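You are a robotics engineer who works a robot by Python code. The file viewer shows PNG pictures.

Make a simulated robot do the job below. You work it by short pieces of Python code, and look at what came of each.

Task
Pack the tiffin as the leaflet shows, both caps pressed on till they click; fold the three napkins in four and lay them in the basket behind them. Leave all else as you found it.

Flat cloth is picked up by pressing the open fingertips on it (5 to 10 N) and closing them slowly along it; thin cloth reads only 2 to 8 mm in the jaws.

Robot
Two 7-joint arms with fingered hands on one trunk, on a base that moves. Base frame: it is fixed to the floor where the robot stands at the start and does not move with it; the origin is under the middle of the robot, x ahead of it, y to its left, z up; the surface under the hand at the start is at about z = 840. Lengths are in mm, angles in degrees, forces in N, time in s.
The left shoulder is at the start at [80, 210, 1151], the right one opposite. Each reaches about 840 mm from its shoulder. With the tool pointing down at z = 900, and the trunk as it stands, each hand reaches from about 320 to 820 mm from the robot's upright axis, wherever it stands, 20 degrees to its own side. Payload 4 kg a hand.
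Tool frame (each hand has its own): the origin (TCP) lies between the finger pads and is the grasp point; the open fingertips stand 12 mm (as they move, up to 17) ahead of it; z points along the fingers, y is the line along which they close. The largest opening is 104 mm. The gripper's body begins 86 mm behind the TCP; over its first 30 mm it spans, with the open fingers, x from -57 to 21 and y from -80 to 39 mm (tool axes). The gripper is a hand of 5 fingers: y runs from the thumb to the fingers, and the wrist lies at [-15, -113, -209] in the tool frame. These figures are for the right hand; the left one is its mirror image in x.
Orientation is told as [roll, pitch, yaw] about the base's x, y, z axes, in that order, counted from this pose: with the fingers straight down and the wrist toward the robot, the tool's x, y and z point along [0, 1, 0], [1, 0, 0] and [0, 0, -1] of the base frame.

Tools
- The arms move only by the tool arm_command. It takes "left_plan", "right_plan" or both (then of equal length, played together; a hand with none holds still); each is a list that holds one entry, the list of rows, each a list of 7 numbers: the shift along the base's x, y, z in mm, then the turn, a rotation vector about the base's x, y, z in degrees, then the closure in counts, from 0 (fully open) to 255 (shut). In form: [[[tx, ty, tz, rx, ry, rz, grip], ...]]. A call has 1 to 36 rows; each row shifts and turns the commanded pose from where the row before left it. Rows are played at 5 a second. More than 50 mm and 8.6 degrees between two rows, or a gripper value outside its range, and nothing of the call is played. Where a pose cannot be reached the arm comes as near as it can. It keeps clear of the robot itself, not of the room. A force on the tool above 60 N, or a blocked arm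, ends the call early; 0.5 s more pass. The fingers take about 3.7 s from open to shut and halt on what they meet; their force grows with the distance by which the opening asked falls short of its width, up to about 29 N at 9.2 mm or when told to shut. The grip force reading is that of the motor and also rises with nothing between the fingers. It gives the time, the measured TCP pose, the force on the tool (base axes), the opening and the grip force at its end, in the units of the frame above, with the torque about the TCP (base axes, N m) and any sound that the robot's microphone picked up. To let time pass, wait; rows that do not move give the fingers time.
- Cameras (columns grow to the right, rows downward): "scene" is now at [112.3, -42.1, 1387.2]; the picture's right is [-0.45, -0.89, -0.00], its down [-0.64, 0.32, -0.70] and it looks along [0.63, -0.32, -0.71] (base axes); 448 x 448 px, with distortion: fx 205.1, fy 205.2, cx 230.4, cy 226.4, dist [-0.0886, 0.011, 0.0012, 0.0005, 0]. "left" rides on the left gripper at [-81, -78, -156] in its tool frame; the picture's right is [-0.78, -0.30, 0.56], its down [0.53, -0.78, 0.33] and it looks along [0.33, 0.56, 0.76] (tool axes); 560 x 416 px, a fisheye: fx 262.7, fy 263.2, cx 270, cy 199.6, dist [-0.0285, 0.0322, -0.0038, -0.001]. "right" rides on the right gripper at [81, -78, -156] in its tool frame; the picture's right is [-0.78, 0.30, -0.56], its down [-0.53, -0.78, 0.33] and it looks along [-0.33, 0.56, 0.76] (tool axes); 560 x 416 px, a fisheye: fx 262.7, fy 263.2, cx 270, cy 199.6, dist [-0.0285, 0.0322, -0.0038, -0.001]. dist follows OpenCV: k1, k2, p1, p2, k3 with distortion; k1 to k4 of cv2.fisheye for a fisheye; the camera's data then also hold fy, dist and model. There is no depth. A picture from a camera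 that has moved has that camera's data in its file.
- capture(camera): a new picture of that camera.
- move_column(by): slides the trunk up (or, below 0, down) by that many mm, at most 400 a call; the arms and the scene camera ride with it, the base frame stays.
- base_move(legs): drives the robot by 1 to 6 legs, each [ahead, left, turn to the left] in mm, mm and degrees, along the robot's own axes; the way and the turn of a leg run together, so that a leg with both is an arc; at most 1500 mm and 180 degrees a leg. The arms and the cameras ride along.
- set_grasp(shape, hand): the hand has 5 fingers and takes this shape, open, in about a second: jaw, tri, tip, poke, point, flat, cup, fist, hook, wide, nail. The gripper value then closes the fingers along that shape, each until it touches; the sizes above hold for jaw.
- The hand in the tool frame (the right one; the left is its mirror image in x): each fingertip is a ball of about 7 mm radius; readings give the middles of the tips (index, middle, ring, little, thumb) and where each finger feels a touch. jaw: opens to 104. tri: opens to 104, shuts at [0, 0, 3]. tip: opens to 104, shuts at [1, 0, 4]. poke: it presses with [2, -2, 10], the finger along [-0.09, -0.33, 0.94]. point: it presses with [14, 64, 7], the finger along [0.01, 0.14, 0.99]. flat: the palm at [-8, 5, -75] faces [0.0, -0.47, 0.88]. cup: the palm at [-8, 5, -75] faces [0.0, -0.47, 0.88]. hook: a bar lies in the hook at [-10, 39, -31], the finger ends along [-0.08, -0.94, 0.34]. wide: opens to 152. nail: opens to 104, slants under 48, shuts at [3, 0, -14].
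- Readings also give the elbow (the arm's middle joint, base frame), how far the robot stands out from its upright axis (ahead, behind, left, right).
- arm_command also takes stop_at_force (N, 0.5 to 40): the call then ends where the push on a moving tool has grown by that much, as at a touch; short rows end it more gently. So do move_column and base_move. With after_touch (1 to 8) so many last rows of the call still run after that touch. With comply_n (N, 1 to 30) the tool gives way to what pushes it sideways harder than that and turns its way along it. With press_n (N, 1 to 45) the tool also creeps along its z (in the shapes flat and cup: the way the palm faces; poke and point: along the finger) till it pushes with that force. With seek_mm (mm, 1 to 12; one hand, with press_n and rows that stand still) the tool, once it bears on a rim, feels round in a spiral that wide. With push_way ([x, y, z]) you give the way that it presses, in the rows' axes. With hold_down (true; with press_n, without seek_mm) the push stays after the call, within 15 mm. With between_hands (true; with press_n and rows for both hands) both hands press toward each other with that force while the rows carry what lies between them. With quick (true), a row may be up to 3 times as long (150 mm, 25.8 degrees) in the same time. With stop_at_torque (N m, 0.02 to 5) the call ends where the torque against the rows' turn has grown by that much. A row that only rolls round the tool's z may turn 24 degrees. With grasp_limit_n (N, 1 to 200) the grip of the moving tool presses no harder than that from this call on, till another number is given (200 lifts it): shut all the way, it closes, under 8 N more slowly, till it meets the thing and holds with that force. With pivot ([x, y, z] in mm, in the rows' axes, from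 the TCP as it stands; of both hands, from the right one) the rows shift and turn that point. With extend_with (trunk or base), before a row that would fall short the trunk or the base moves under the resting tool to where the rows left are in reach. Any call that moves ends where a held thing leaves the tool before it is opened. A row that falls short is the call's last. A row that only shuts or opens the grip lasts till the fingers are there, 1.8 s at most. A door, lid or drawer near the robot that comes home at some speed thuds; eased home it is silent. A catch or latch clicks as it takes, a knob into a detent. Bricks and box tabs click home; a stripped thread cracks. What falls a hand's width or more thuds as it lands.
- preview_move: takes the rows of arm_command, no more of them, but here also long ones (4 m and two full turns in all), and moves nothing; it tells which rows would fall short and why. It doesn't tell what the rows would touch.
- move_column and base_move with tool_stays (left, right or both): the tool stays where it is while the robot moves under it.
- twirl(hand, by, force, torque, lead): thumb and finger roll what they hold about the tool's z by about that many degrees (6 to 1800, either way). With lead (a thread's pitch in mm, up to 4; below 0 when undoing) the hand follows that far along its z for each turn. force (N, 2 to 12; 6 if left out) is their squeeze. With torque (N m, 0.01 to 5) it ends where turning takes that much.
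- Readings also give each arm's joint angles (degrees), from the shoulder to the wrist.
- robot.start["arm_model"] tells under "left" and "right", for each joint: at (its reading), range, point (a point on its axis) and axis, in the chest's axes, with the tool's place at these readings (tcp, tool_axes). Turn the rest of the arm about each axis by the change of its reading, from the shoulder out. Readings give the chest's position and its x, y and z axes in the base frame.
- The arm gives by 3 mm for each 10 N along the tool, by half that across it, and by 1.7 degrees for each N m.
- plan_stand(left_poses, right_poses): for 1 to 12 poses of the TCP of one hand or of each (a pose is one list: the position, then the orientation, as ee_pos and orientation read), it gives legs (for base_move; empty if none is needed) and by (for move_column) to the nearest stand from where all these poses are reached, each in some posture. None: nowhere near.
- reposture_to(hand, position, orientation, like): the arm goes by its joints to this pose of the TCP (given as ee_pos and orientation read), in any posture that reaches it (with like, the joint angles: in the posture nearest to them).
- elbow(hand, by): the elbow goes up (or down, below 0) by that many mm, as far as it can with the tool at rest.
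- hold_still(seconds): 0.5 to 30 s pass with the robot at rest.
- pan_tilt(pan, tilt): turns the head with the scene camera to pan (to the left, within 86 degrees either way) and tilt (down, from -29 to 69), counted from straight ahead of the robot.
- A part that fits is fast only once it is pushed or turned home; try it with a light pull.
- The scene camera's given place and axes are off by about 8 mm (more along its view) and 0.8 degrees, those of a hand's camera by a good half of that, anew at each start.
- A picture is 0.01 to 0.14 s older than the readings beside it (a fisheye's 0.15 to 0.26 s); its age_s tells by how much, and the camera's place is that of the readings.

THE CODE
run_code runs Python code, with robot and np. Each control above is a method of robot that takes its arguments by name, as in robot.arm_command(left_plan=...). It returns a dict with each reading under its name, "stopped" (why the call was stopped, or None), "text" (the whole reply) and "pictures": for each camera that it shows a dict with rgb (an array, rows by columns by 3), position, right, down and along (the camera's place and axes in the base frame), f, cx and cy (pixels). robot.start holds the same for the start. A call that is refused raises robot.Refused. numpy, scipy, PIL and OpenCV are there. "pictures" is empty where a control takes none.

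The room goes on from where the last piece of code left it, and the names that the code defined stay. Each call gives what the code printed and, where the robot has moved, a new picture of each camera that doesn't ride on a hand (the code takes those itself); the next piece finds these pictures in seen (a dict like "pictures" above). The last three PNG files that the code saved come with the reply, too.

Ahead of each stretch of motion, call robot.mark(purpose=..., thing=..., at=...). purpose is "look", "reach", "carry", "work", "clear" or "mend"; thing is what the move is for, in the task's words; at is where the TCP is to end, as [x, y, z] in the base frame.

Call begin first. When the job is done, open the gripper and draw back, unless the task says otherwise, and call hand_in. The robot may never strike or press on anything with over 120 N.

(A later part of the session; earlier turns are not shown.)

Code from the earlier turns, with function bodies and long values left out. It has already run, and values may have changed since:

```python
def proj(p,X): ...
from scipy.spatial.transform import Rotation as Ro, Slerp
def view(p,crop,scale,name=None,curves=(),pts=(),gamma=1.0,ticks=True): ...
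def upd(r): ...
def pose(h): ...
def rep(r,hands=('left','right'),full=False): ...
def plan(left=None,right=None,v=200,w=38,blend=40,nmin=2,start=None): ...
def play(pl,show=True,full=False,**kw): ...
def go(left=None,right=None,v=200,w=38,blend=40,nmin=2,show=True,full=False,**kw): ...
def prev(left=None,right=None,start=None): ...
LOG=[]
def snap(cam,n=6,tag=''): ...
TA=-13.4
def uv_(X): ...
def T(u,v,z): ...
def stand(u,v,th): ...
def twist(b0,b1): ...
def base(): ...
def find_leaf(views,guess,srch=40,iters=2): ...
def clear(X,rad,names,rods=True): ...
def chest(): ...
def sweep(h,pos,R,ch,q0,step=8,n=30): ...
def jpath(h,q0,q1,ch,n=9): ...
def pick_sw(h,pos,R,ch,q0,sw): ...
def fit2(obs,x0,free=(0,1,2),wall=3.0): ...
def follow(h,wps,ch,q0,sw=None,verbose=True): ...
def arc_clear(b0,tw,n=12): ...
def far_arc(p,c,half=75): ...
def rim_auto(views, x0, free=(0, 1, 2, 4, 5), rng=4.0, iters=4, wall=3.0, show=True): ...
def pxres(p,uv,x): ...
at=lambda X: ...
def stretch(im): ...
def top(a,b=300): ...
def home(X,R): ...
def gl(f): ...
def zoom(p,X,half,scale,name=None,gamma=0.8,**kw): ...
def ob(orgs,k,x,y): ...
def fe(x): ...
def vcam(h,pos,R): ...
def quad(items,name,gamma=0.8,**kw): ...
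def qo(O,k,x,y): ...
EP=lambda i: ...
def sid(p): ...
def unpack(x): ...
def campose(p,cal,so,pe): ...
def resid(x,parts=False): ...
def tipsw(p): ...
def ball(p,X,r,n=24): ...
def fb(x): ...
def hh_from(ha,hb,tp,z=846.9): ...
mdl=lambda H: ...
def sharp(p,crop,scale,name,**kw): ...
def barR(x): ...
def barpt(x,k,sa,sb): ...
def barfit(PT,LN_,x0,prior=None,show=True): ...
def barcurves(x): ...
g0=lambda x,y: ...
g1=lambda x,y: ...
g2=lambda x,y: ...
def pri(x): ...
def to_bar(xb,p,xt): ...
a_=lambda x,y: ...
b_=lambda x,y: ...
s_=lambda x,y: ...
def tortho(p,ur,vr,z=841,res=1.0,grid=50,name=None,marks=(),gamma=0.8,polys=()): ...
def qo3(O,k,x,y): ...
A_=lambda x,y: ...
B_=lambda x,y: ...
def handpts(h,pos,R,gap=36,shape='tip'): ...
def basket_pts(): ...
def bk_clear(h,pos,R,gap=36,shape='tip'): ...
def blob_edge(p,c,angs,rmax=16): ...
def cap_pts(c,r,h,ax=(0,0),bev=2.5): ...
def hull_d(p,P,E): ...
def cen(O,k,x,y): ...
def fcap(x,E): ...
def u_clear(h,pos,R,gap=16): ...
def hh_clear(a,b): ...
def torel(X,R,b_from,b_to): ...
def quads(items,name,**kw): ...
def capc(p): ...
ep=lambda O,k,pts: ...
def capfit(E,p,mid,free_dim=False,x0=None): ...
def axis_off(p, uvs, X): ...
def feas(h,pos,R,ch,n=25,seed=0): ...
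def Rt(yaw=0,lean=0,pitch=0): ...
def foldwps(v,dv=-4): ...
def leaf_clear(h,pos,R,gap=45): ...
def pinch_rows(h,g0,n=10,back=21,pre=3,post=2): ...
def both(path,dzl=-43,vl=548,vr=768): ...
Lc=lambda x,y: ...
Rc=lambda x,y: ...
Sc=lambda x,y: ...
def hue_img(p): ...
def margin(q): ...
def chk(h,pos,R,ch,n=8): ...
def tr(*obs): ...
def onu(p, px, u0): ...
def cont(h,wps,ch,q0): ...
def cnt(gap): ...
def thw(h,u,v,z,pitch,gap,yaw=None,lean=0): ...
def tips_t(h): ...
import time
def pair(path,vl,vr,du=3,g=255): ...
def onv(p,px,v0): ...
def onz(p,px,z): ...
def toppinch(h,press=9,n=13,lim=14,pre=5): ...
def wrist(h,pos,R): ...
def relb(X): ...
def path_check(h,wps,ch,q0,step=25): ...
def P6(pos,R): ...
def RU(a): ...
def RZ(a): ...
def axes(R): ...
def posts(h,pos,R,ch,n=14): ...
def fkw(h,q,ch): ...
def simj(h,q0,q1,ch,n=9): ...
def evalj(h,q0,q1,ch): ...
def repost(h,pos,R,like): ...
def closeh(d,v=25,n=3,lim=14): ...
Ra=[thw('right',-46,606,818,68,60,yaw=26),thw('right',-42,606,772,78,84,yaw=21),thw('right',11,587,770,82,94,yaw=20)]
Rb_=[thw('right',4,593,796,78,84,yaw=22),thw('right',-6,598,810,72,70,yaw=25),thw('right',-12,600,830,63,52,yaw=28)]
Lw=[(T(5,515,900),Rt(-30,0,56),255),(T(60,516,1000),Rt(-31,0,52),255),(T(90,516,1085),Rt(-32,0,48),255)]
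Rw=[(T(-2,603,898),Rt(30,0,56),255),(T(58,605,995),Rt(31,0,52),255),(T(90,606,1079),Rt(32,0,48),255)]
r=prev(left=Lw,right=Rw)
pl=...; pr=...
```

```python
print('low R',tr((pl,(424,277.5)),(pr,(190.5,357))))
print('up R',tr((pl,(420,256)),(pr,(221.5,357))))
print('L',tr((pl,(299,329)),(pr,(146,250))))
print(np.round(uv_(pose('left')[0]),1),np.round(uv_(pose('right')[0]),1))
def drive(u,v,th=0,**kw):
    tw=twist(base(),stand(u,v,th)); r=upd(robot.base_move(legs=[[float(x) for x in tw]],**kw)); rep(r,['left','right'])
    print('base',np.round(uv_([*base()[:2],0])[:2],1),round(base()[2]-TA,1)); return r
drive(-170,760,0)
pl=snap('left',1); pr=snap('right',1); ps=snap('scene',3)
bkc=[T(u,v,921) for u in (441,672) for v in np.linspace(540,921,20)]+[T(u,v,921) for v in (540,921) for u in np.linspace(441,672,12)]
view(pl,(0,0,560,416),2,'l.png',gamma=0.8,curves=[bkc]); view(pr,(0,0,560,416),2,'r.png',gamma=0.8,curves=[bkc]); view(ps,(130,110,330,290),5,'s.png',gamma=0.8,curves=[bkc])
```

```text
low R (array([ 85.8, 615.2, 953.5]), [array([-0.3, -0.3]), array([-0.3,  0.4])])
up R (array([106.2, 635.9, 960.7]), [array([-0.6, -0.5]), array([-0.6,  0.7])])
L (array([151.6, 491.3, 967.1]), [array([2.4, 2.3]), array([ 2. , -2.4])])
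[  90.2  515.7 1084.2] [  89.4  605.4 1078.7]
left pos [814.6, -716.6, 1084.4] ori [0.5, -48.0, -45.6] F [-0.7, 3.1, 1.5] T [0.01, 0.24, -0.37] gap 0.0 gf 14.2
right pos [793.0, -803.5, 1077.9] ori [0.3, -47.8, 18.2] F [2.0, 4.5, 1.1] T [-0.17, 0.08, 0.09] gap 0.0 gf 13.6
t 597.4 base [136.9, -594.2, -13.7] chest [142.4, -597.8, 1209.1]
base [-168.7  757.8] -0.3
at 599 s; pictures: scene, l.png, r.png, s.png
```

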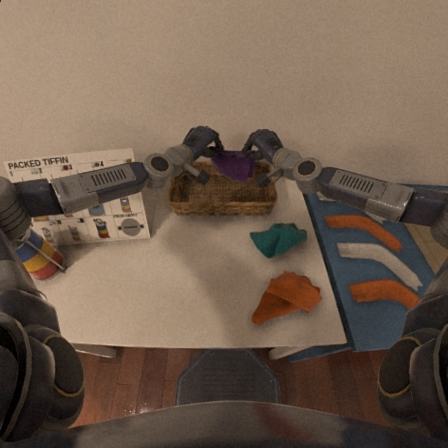

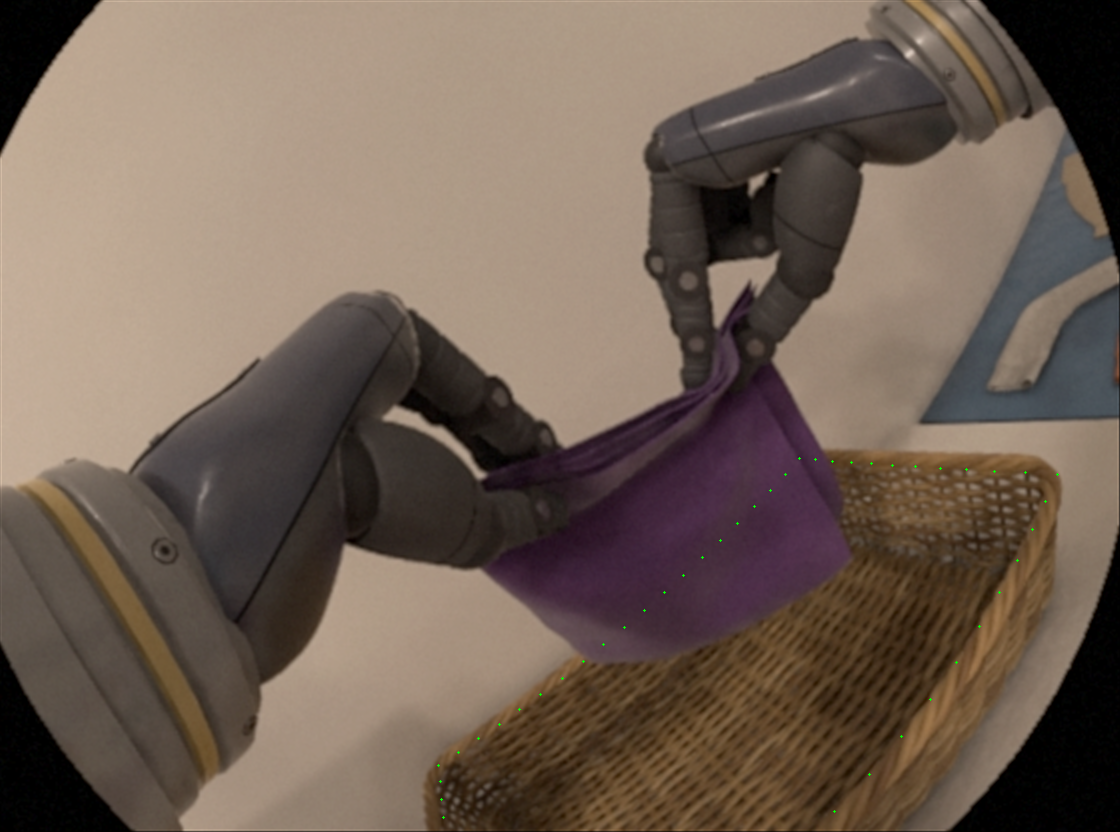

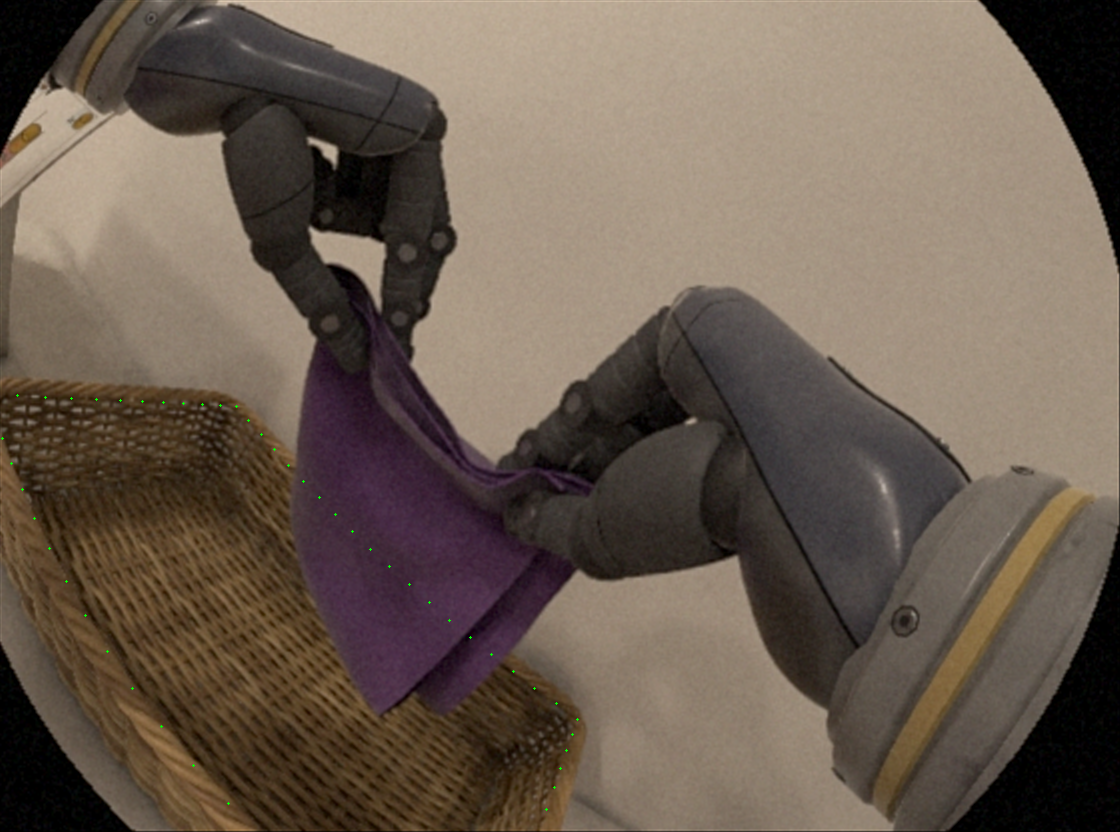

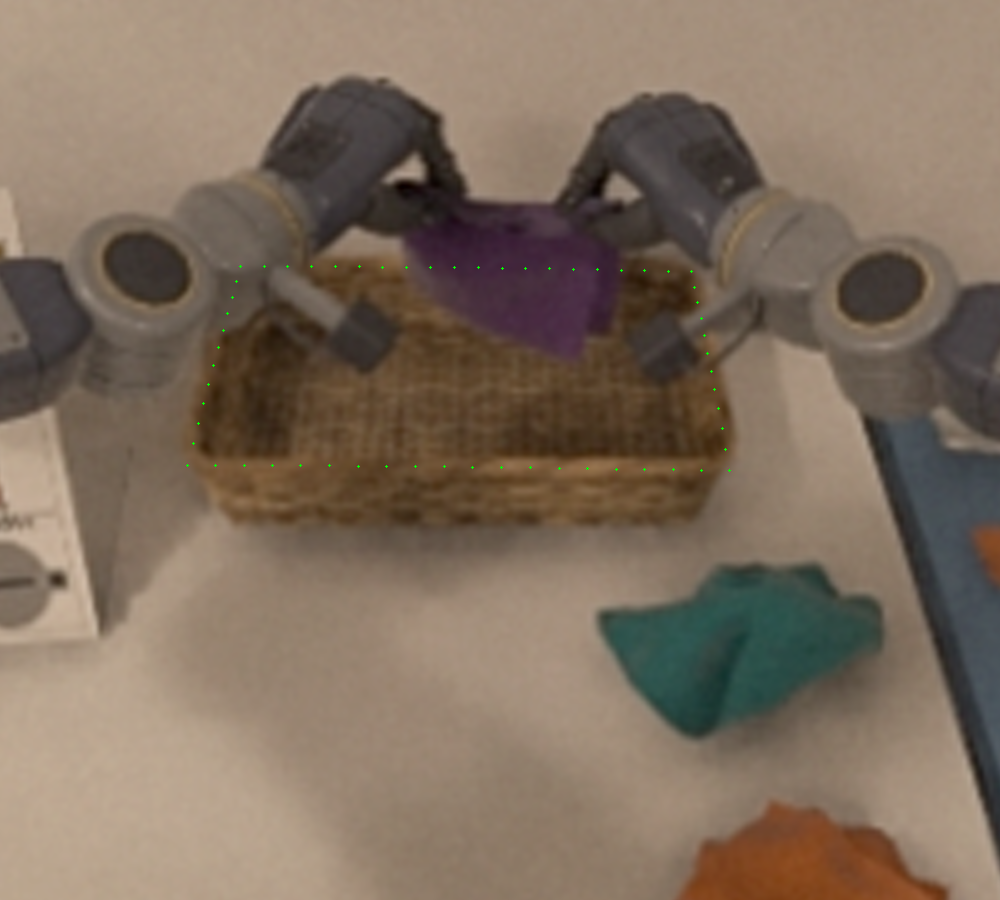

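```python
Lw=[(T(592,768,1062),Rt(-32,0,44),255),(T(596,768,968),Rt(-32,0,42),255),(T(562,768,925),Rt(-35,0,30),255),(T(521,768,882),Rt(-38,0,16),255)]
Rw=[(T(626,852,1058),Rt(30,0,56),255),(T(632,852,972),Rt(30,0,54),255),(T(578,857,925),Rt(34,0,35),255),(T(518,858,881),Rt(38,0,16),255)]
def clr(Lw,Rw,gap=16):
    for k in range(len(Lw)-1):
        for t in (0,0.33,0.66,1):
            o=[]
            for W in (Lw,Rw):
                rv=Ro.from_matrix(W[k+1][1]@W[k][1].T).as_rotvec();o.append((W[k][0]*(1-t)+W[k+1][0]*t,Ro.from_rotvec(rv*t).as_matrix()@W[k][1]))
            um=max((np.array([uv_(x)[0] for x in handpts(h,*a,gap,'tip')[0]])+handpts(h,*a,gap,'tip')[1]).max() for h,a in zip(('left','right'),o))
            print(k,t,'bk',bk_clear('left',*o[0],gap,'tip'),bk_clear('right',*o[1],gap,'tip'),'hh',hh_clear(*o),'umax',round(um))
clr(Lw,Rw); r=prev(left=Lw,right=Rw)
```

```text
0 0 bk 145 119 hh 56 umax 643
0 0.33 bk 120 93 hh 56 umax 645
0 0.66 bk 98 67 hh 56 umax 647
0 1 bk 71 40 hh 56 umax 649
1 0 bk 71 40 hh 56 umax 649
1 0.33 bk 67 40 hh 52 umax 632
1 0.66 bk 61 32 hh 48 umax 615
1 1 bk 54 24 hh 44 umax 599
2 0 bk 54 24 hh 44 umax 599
2 0.33 bk 48 20 hh 40 umax 586
2 0.66 bk 35 17 hh 36 umax 573
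2 1 bk 22 15 hh 32 umax 563
every row is in reach
left fingertips at the last pose, as now bent (base frame): [[801.0, -773.0, 879.0], [815.0, -762.0, 879.0], [810.0, -730.0, 945.0], [818.0, -721.0, 950.0], [799.0, -757.0, 876.0]]
right fingertips at the last pose, as now bent (base frame): [[780.0, -840.0, 878.0], [788.0, -861.0, 878.0], [772.0, -881.0, 943.0], [774.0, -894.0, 947.0], [774.0, -854.0, 875.0]]
at 599 s; pictures: scene
```

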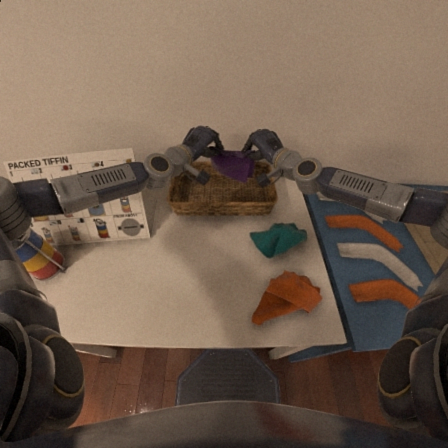

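```python
go(left=Lw[:2],right=Rw[:2],v=90,blend=25,full=True)
pl=snap('left',1); pr=snap('right',1); ps=snap('scene',2)
view(pl,(0,0,560,416),2,'l.png',gamma=0.7,curves=[bkc]); view(pr,(0,0,560,416),2,'r.png',gamma=0.7,curves=[bkc]); view(ps,(160,130,320,260),6,'s.png',gamma=0.7,curves=[bkc])
```

```text
> left joints allow a turn about the tool's z of: [0.0, -20.0]
  > right joints allow a turn about the tool's z of: [150.0, -30.0]
left pos [877.1, -781.6, 966.6] ori [0.0, -42.2, -45.6] F [1.9, 1.5, 1.4] T [-0.06, 0.21, -0.16] gap 0.0 gf 14.0
   tips [[-10.0, 4.7, 4.7], [9.1, 5.0, 4.4], [25.4, -4.2, -66.4], [36.7, -5.0, -70.4], [0.0, -9.4, 3.8]] 
    q [15.7, 70.8, -90.5, 48.6, 123.7, 3.4, -47.6] elbow [545.0, -378.0, 1110.0]
right pos [892.8, -867.6, 969.2] ori [-0.4, -53.9, 17.0] F [-1.2, 5.4, -0.3] T [-0.04, -0.01, 0.08] gap 0.0 gf 13.6
   tips [[8.3, 2.6, 4.0], [-12.7, 0.9, 4.0], [-24.8, -3.8, -64.5], [-37.4, -5.5, -69.8], [-0.8, -10.0, 4.3]] 
    q [10.2, 52.3, -28.6, 35.9, 126.0, -24.7, -104.8] elbow [368.0, -918.0, 1011.0]
t 601.9 base [136.5, -593.8, -13.7] chest [140.4, -596.2, 1208.5]
at 602 s; pictures: scene, l.png, r.png, s.png
```

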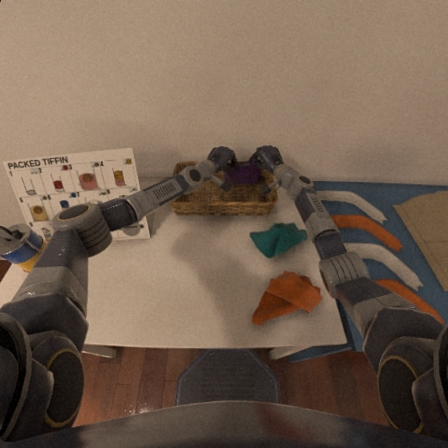

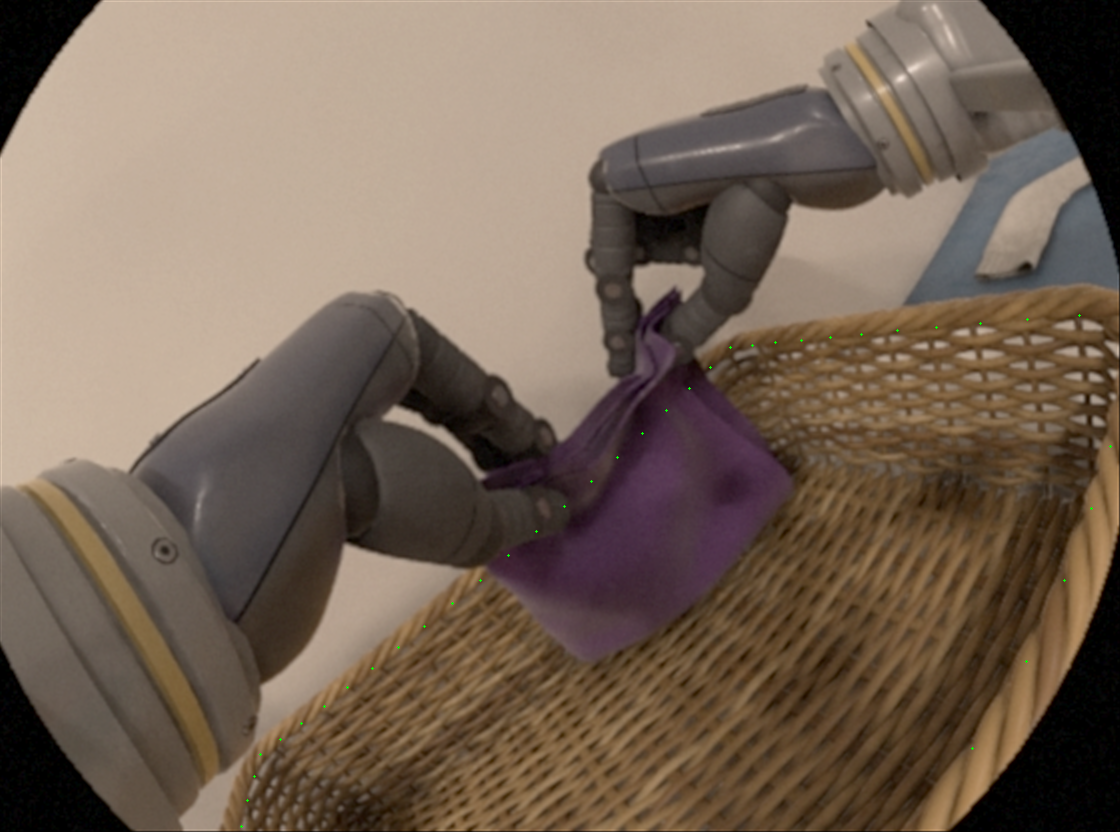

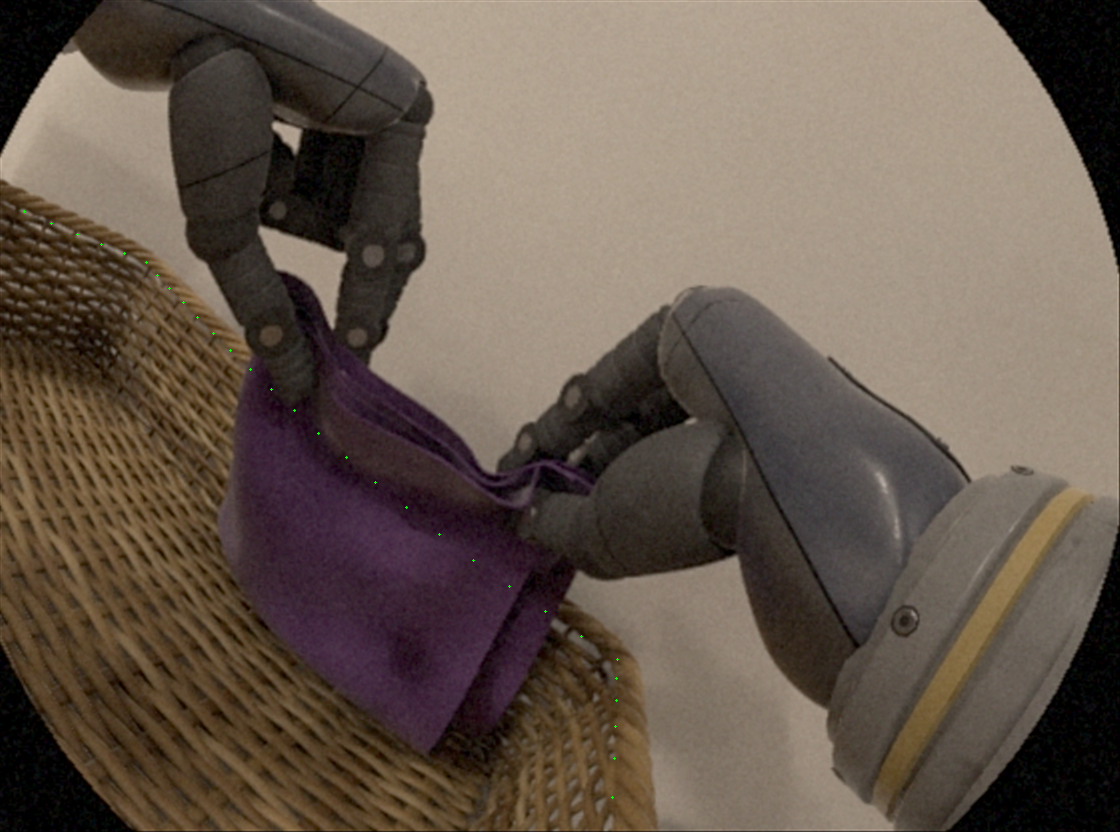

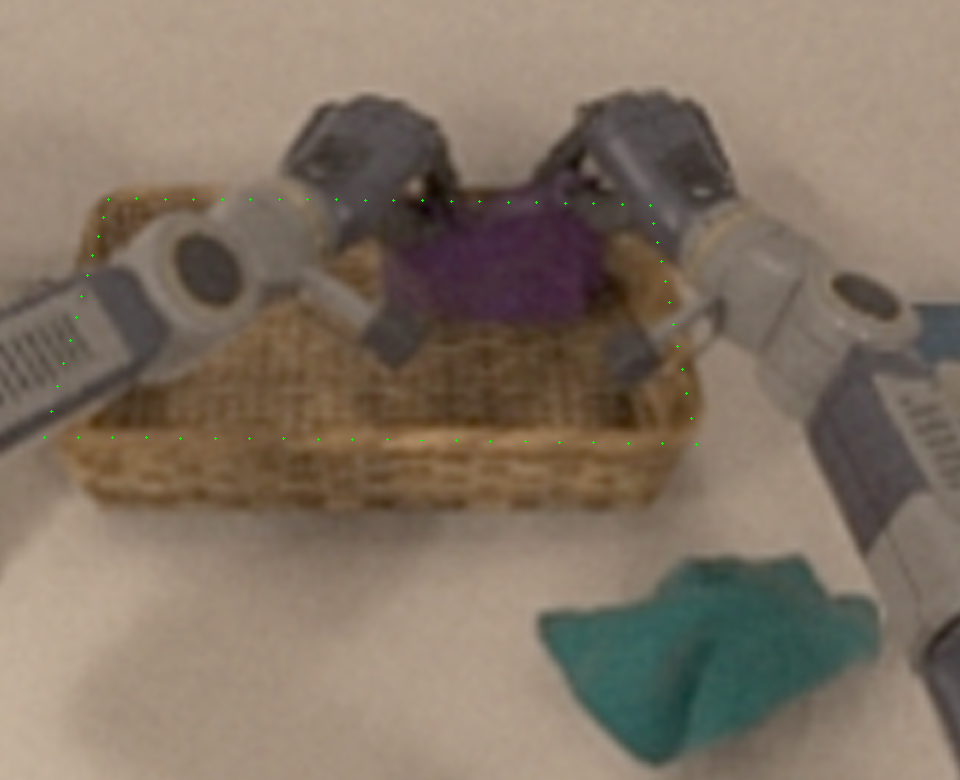

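```python
print('low R',tr((pl,(397.5,242.5)),(pr,(215,376))),'L',tr((pl,(294,330)),(pr,(109,260))))
Lw2=[(T(558,768,930),Rt(-35,0,30),255),(T(519,768,884),Rt(-38,0,16),255)]
Rw2=[(T(580,856,940),Rt(34,0,38),255),(T(514,858,884),Rt(38,0,16),255)]
r=prev(left=Lw2,right=Rw2)
if r['text'].startswith('every row'):
    go(left=Lw2,right=Rw2,v=60,blend=20,full=True,stop_at_force=12)
    pl=snap('left',2); pr=snap('right',2); ps=snap('scene',2)
    view(pl,(0,0,560,416),2,'l.png',gamma=0.7,curves=[bkc]); view(pr,(0,0,560,416),2,'r.png',gamma=0.7,curves=[bkc]); view(ps,(160,130,320,260),6,'s.png',gamma=0.7,curves=[bkc])
```

```text
low R (array([619.1, 877.4, 857.3]), [array([-0.7, -0.6]), array([-0.8,  0.9])]) L (array([635.7, 734.3, 862.2]), [array([-0.6, -0.7]), array([-0.7,  0.6])])
every row is in reach
left fingertips at the last pose, as now bent (base frame): [[800.0, -774.0, 882.0], [815.0, -762.0, 883.0], [809.0, -730.0, 948.0], [817.0, -721.0, 953.0], [798.0, -756.0, 879.0]]
right fingertips at the last pose, as now bent (base frame): [[777.0, -843.0, 884.0], [786.0, -863.0, 884.0], [769.0, -884.0, 949.0], [771.0, -897.0, 953.0], [772.0, -855.0, 881.0]]
  > left joints allow a turn about the tool's z of: [50.0, 0.0]
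  > right joints allow a turn about the tool's z of: [0.0, 0.0]
left pos [802.6, -765.0, 885.2] ori [-0.1, -15.9, -51.2] F [-1.3, -2.3, 0.4] T [-0.27, 0.13, 0.01] gap 0.0 gf 14.4
   tips [[-10.0, 4.7, 4.7], [9.1, 5.0, 4.4], [25.4, -4.2, -66.4], [36.7, -5.0, -70.4], [0.0, -9.4, 3.8]] 
    q [7.6, 91.5, -134.3, 54.3, 136.0, -3.6, -15.8] elbow [562.0, -426.0, 1231.0]
right pos [778.7, -849.6, 887.2] ori [0.2, -16.3, 24.5] F [4.0, 7.2, 1.7] T [-0.33, 0.47, 0.14] gap 0.0 gf 13.9
   tips [[10.2, 4.4, 5.2], [-12.7, 0.9, 4.0], [-24.8, -3.8, -64.5], [-37.4, -5.5, -69.8], [0.7, -8.3, 2.9]] 
    q [31.4, 73.6, -96.7, 59.5, 94.4, -23.7, -18.9] elbow [355.0, -1036.0, 1127.0]
t 608.5 base [136.5, -593.8, -13.7] chest [140.3, -596.7, 1209.1]
at 609 s; pictures: scene, l.png, r.png, s.png
```

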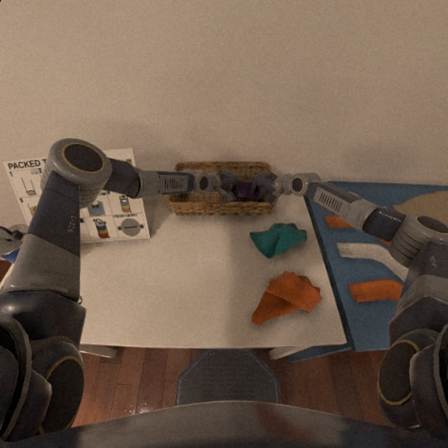

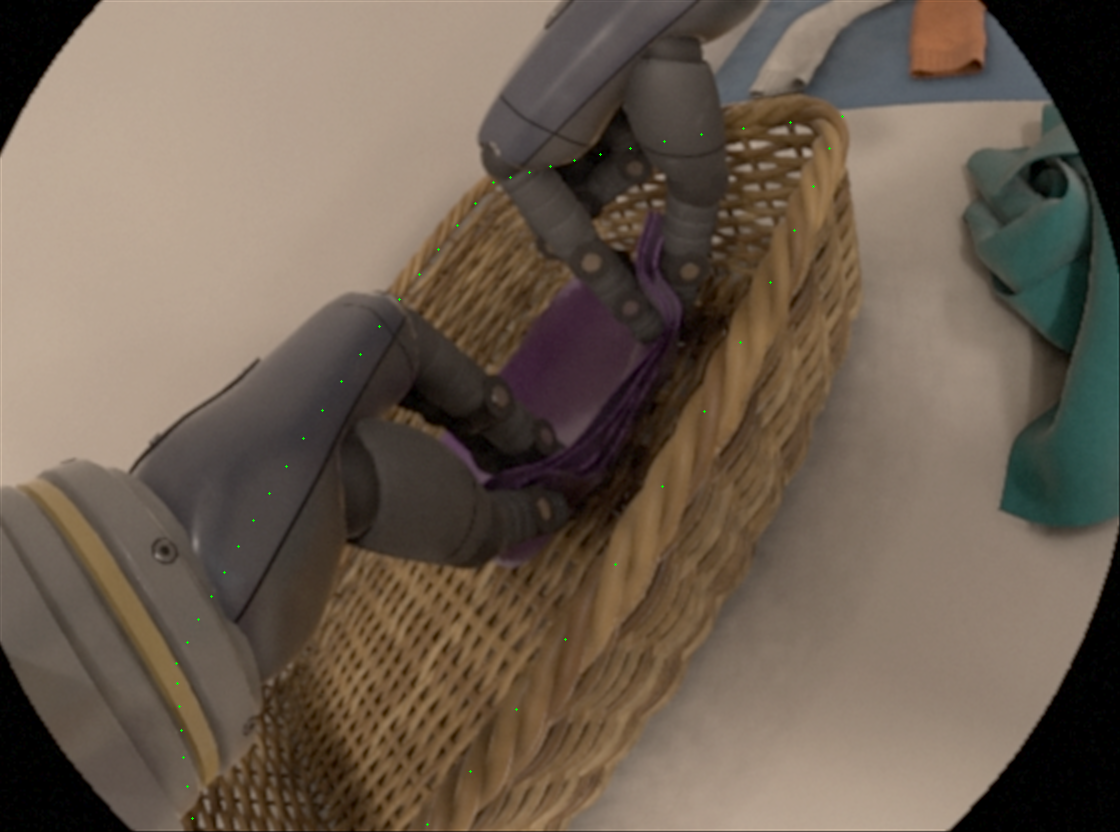

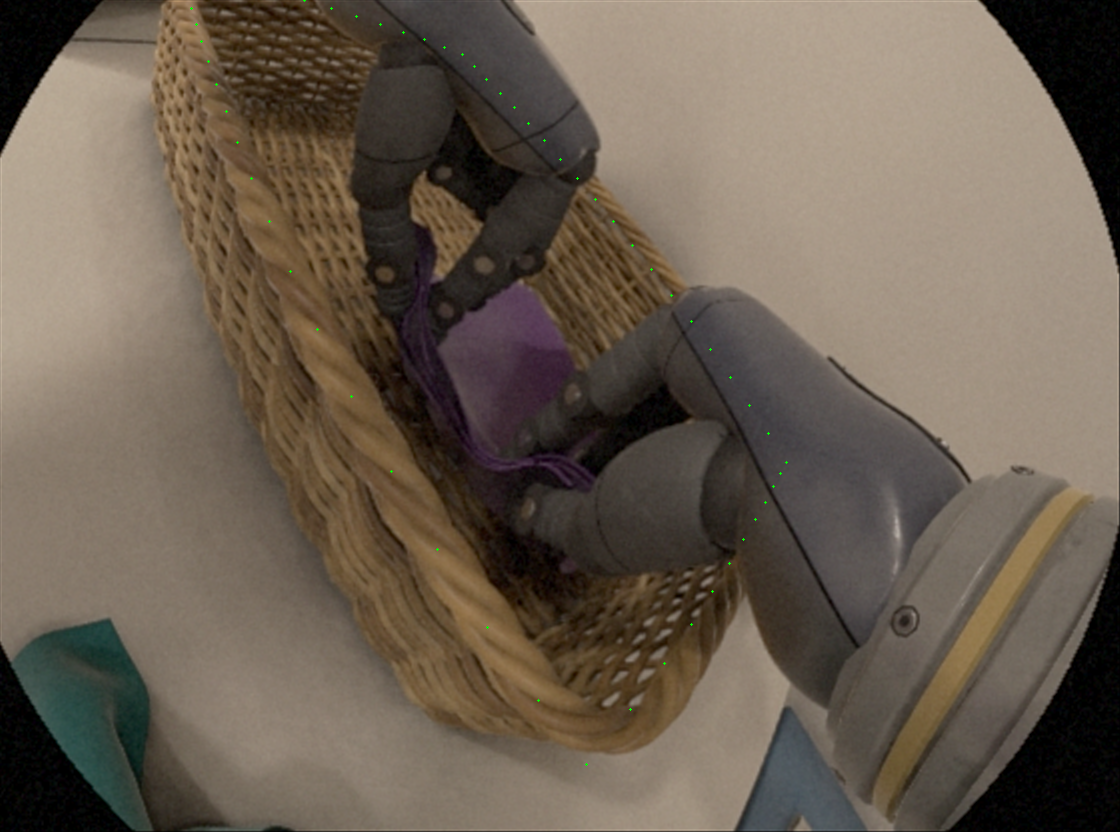

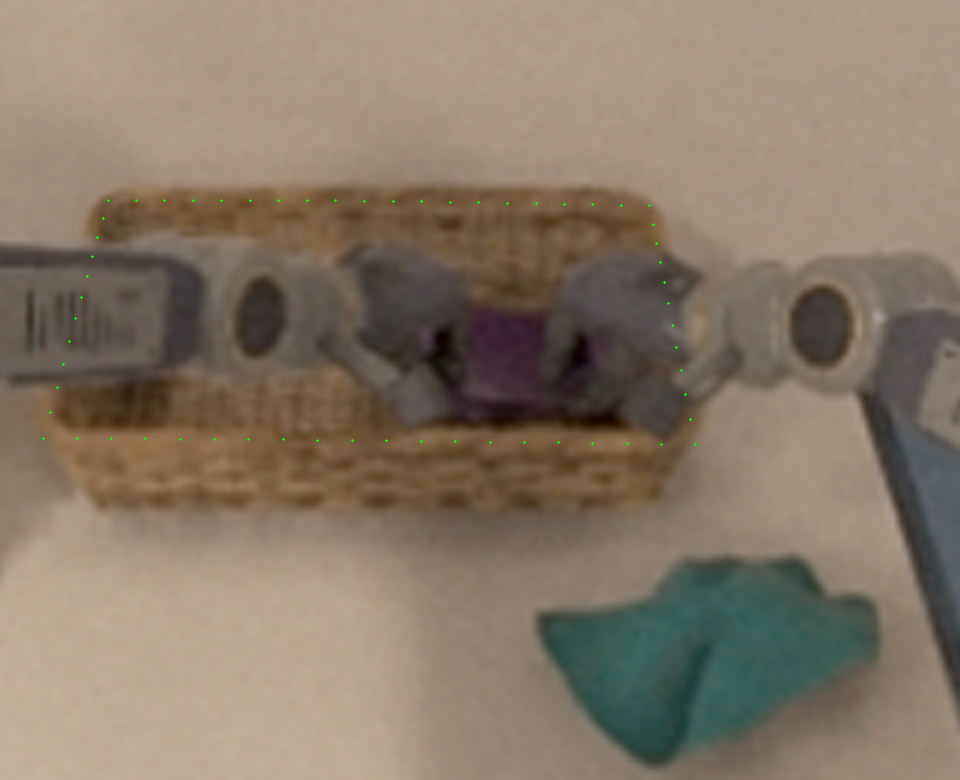

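```python
Lw=[(T(519,769,884),Rt(-38,0,15),198),(T(512,768,900),Rt(-38,0,13),192),(T(502,765,935),Rt(-38,0,14),192),(T(480,745,1010),Rt(-36,0,22),170)]
Rw=[(T(515,857,884),Rt(38,0,15),198),(T(509,857,900),Rt(38,0,13),192),(T(500,859,935),Rt(38,0,14),192),(T(478,880,1010),Rt(36,0,22),170)]
clr(Lw[:3],Rw[:3],28); r=prev(left=Lw,right=Rw)
if r['text'].startswith('every row'):
    robot.mark(purpose='clear',thing='purple napkin in the basket',at=list(map(float,Lw[-1][0])))
    go(left=Lw,right=Rw,v=70,blend=8,full=True)
    pl=snap('left',3); pr=snap('right',3); ps=snap('scene',3)
    view(pl,(0,0,560,416),2,'l.png',gamma=0.7); view(pr,(0,0,560,416),2,'r.png',gamma=0.7); view(ps,(160,130,330,340),5,'s.png',gamma=0.7)
```

```text
0 0 bk 20 16 hh 30 umax 562
0 0.33 bk 20 16 hh 30 umax 560
0 0.66 bk 20 17 hh 29 umax 558
0 1 bk 21 18 hh 29 umax 557
1 0 bk 21 18 hh 29 umax 557
1 0.33 bk 22 20 hh 31 umax 553
1 0.66 bk 24 21 hh 33 umax 550
1 1 bk 27 25 hh 35 umax 546
every row is in reach
left fingertips at the last pose, as now bent (base frame): [[769.0, -741.0, 1008.0], [783.0, -729.0, 1008.0], [773.0, -692.0, 1070.0], [780.0, -682.0, 1075.0], [767.0, -724.0, 1003.0]]
right fingertips at the last pose, as now bent (base frame): [[740.0, -854.0, 1007.0], [745.0, -877.0, 1007.0], [721.0, -899.0, 1069.0], [722.0, -912.0, 1073.0], [731.0, -867.0, 1004.0]]
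  > left hand out of reach, approached as far as the arm can: row 14 (row 14: the arm would meet the robot's body; short by 9.0 mm and 1.0 degrees)
  > left joints allow a turn about the tool's z of: [90.0, 0.0]
  > right joints allow a turn about the tool's z of: [0.0, 0.0]
left pos [777.7, -736.4, 989.9] ori [0.4, -19.7, -49.9] F [0.1, 4.4, 0.7] T [-0.3, 0.13, -0.16] gap 31.9 gf 0.1
   tips [[-8.2, 23.3, 4.3], [9.4, 23.5, 4.0], [24.8, -7.1, -55.4], [37.2, -8.7, -61.7], [0.3, -24.2, 3.1]] 
    q [11.1, 114.0, -143.6, 75.7, 132.5, 4.6, 3.4] elbow [530.0, -409.0, 1345.0]
right pos [741.9, -864.8, 996.7] ori [-0.3, -20.6, 22.9] F [-1.0, 1.5, -1.0] T [-0.19, -0.28, -0.07] gap 32.3 gf 0.1
   tips [[9.1, 23.4, 3.3], [-7.5, 23.3, 3.8], [-25.4, -6.4, -55.4], [-35.7, -8.5, -62.3], [-1.4, -23.6, 2.4]] 
    q [43.4, 86.9, -97.4, 79.4, 87.7, -24.5, 0.2] elbow [312.0, -1080.0, 1195.0]
t 612.2 base [136.4, -593.8, -13.7] chest [139.9, -596.8, 1208.5]
at 612 s; pictures: scene, l.png, r.png, s.png
```

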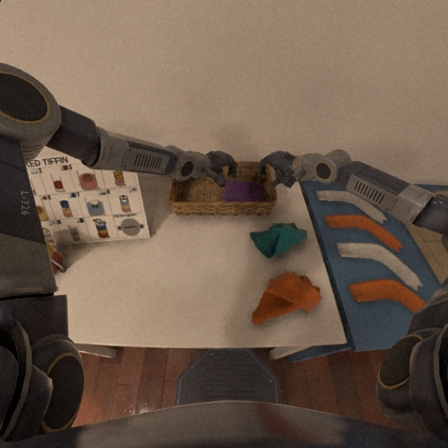

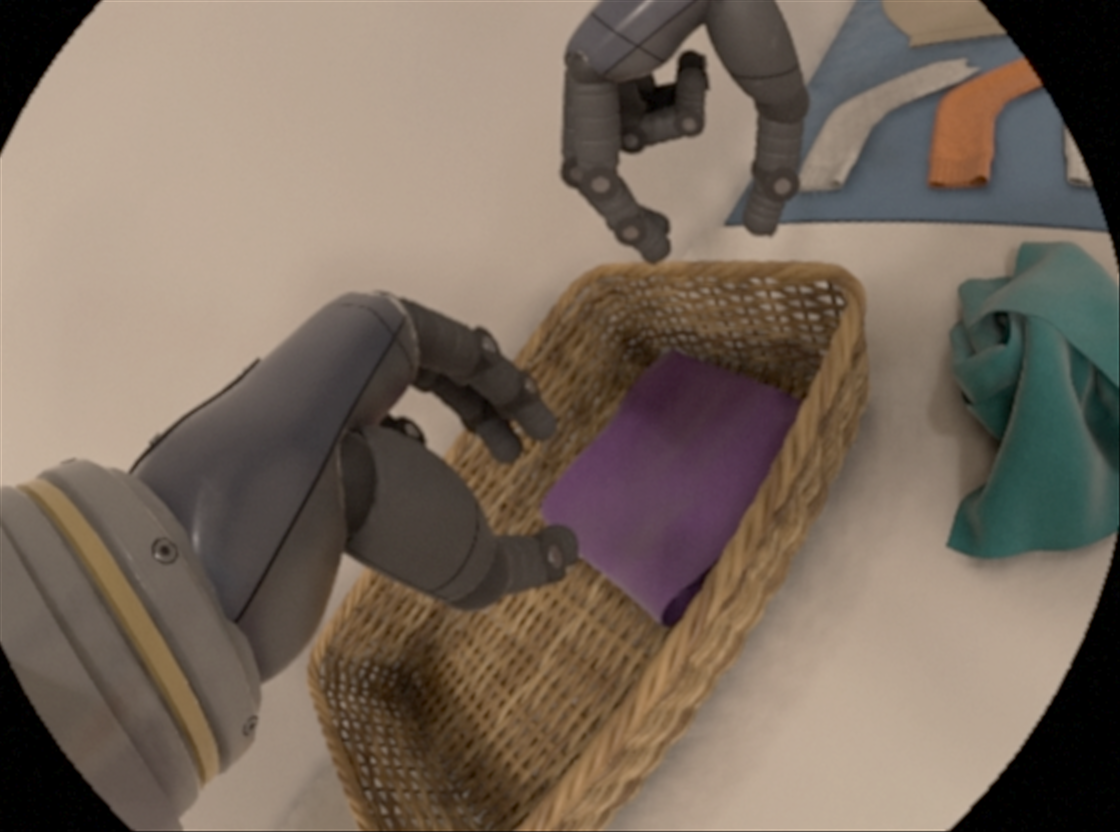

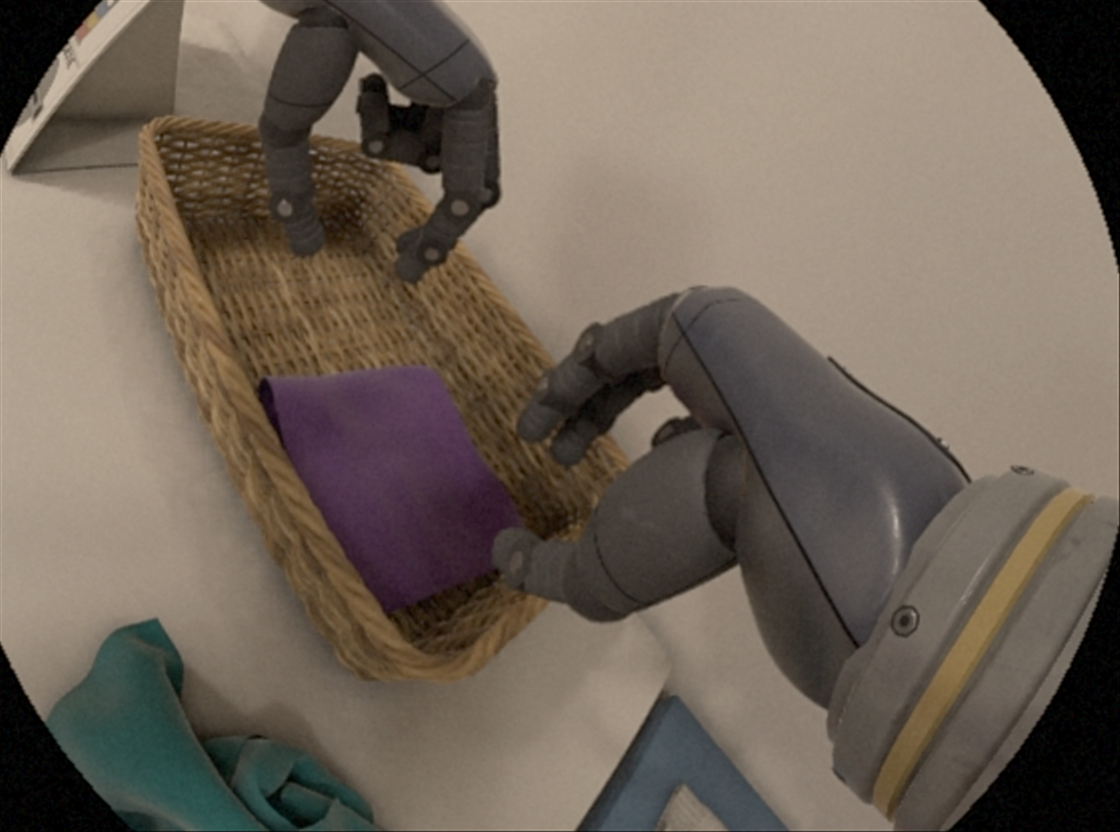

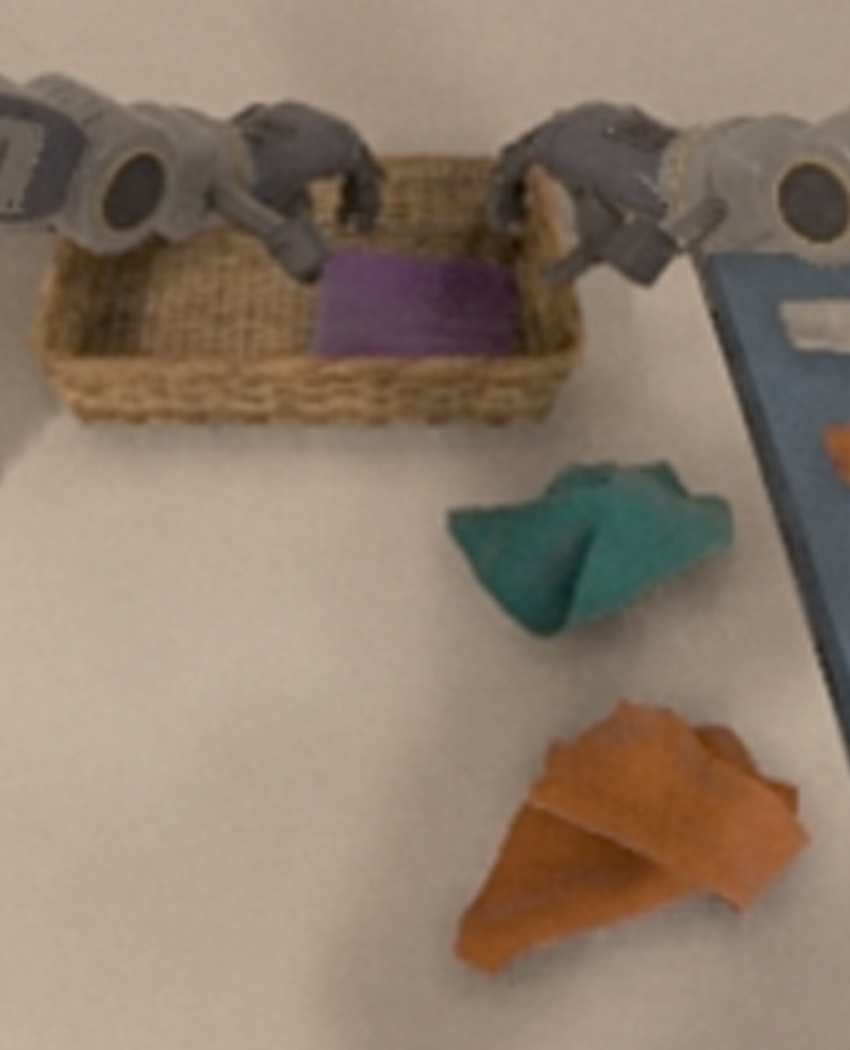

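```python
ps=snap('scene',8)
tortho(ps,(30,460),(790,1070),z=855,res=0.45,grid=50,name='o.png')
def best(X,n=8,cams=('left','right')):
    out=[]
    for i,p in enumerate(LOG):
        if p['cam'] not in cams: continue
        d=X-p['position'];D=np.linalg.norm(d)
        if d@p['along']/D<0.55: continue
        q=proj(p,X); q=np.ravel(q)
        if 60<q[0]<500 and 40<q[1]<380: out.append((round(D),i,p['cam'],np.round(uv_(p['position'])).astype(int).tolist(),np.round(q).astype(int).tolist()))
    return sorted(out)[:n]
for o in best(T(140,930,860),14): print(o)
print()
for o in best(T(350,930,860),14): print(o)
view(pl,(440,90,560,300),5,'l.png',gamma=0.6); view(pr,(0,290,210,416),5,'r.png',gamma=0.6)
```

```text
(309, 190, 'right', [-68, 727, 965], [370, 322])
(327, 237, 'right', [-96, 742, 985], [338, 323])
(338, 246, 'right', [-109, 750, 1003], [322, 322])
(343, 199, 'right', [6, 720, 1096], [304, 379])
(348, 134, 'right', [144, 1102, 1162], [84, 179])
(362, 221, 'right', [-177, 760, 825], [337, 273])
(364, 223, 'right', [-182, 760, 868], [334, 278])
(374, 226, 'right', [-193, 760, 861], [333, 268])
(376, 252, 'right', [-217, 810, 857], [309, 237])
(386, 165, 'right', [58, 707, 1164], [289, 309])
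(390, 141, 'right', [141, 752, 1208], [117, 372])
(391, 249, 'right', [-210, 757, 874], [332, 266])
(395, 240, 'right', [-211, 751, 875], [335, 266])
(396, 211, 'right', [-33, 738, 1160], [259, 377])

(170, 139, 'right', [305, 1051, 971], [221, 138])
(222, 137, 'right', [292, 1062, 1029], [189, 167])
(239, 138, 'left', [238, 751, 972], [267, 101])
(273, 136, 'left', [223, 755, 1028], [302, 135])
(291, 168, 'right', [217, 717, 1006], [392, 302])
(291, 175, 'right', [237, 702, 1003], [393, 332])
(292, 174, 'right', [235, 704, 1004], [391, 330])
(293, 169, 'right', [233, 705, 1007], [393, 322])
(293, 172, 'right', [233, 705, 1007], [393, 322])
(305, 181, 'right', [222, 694, 1004], [401, 322])
(305, 184, 'right', [222, 694, 1004], [401, 322])
(306, 180, 'right', [222, 693, 1006], [400, 320])
(319, 177, 'right', [205, 705, 1033], [373, 311])
(322, 202, 'right', [137, 721, 981], [381, 292])
at 612 s; pictures: o.png, l.png, r.png
```

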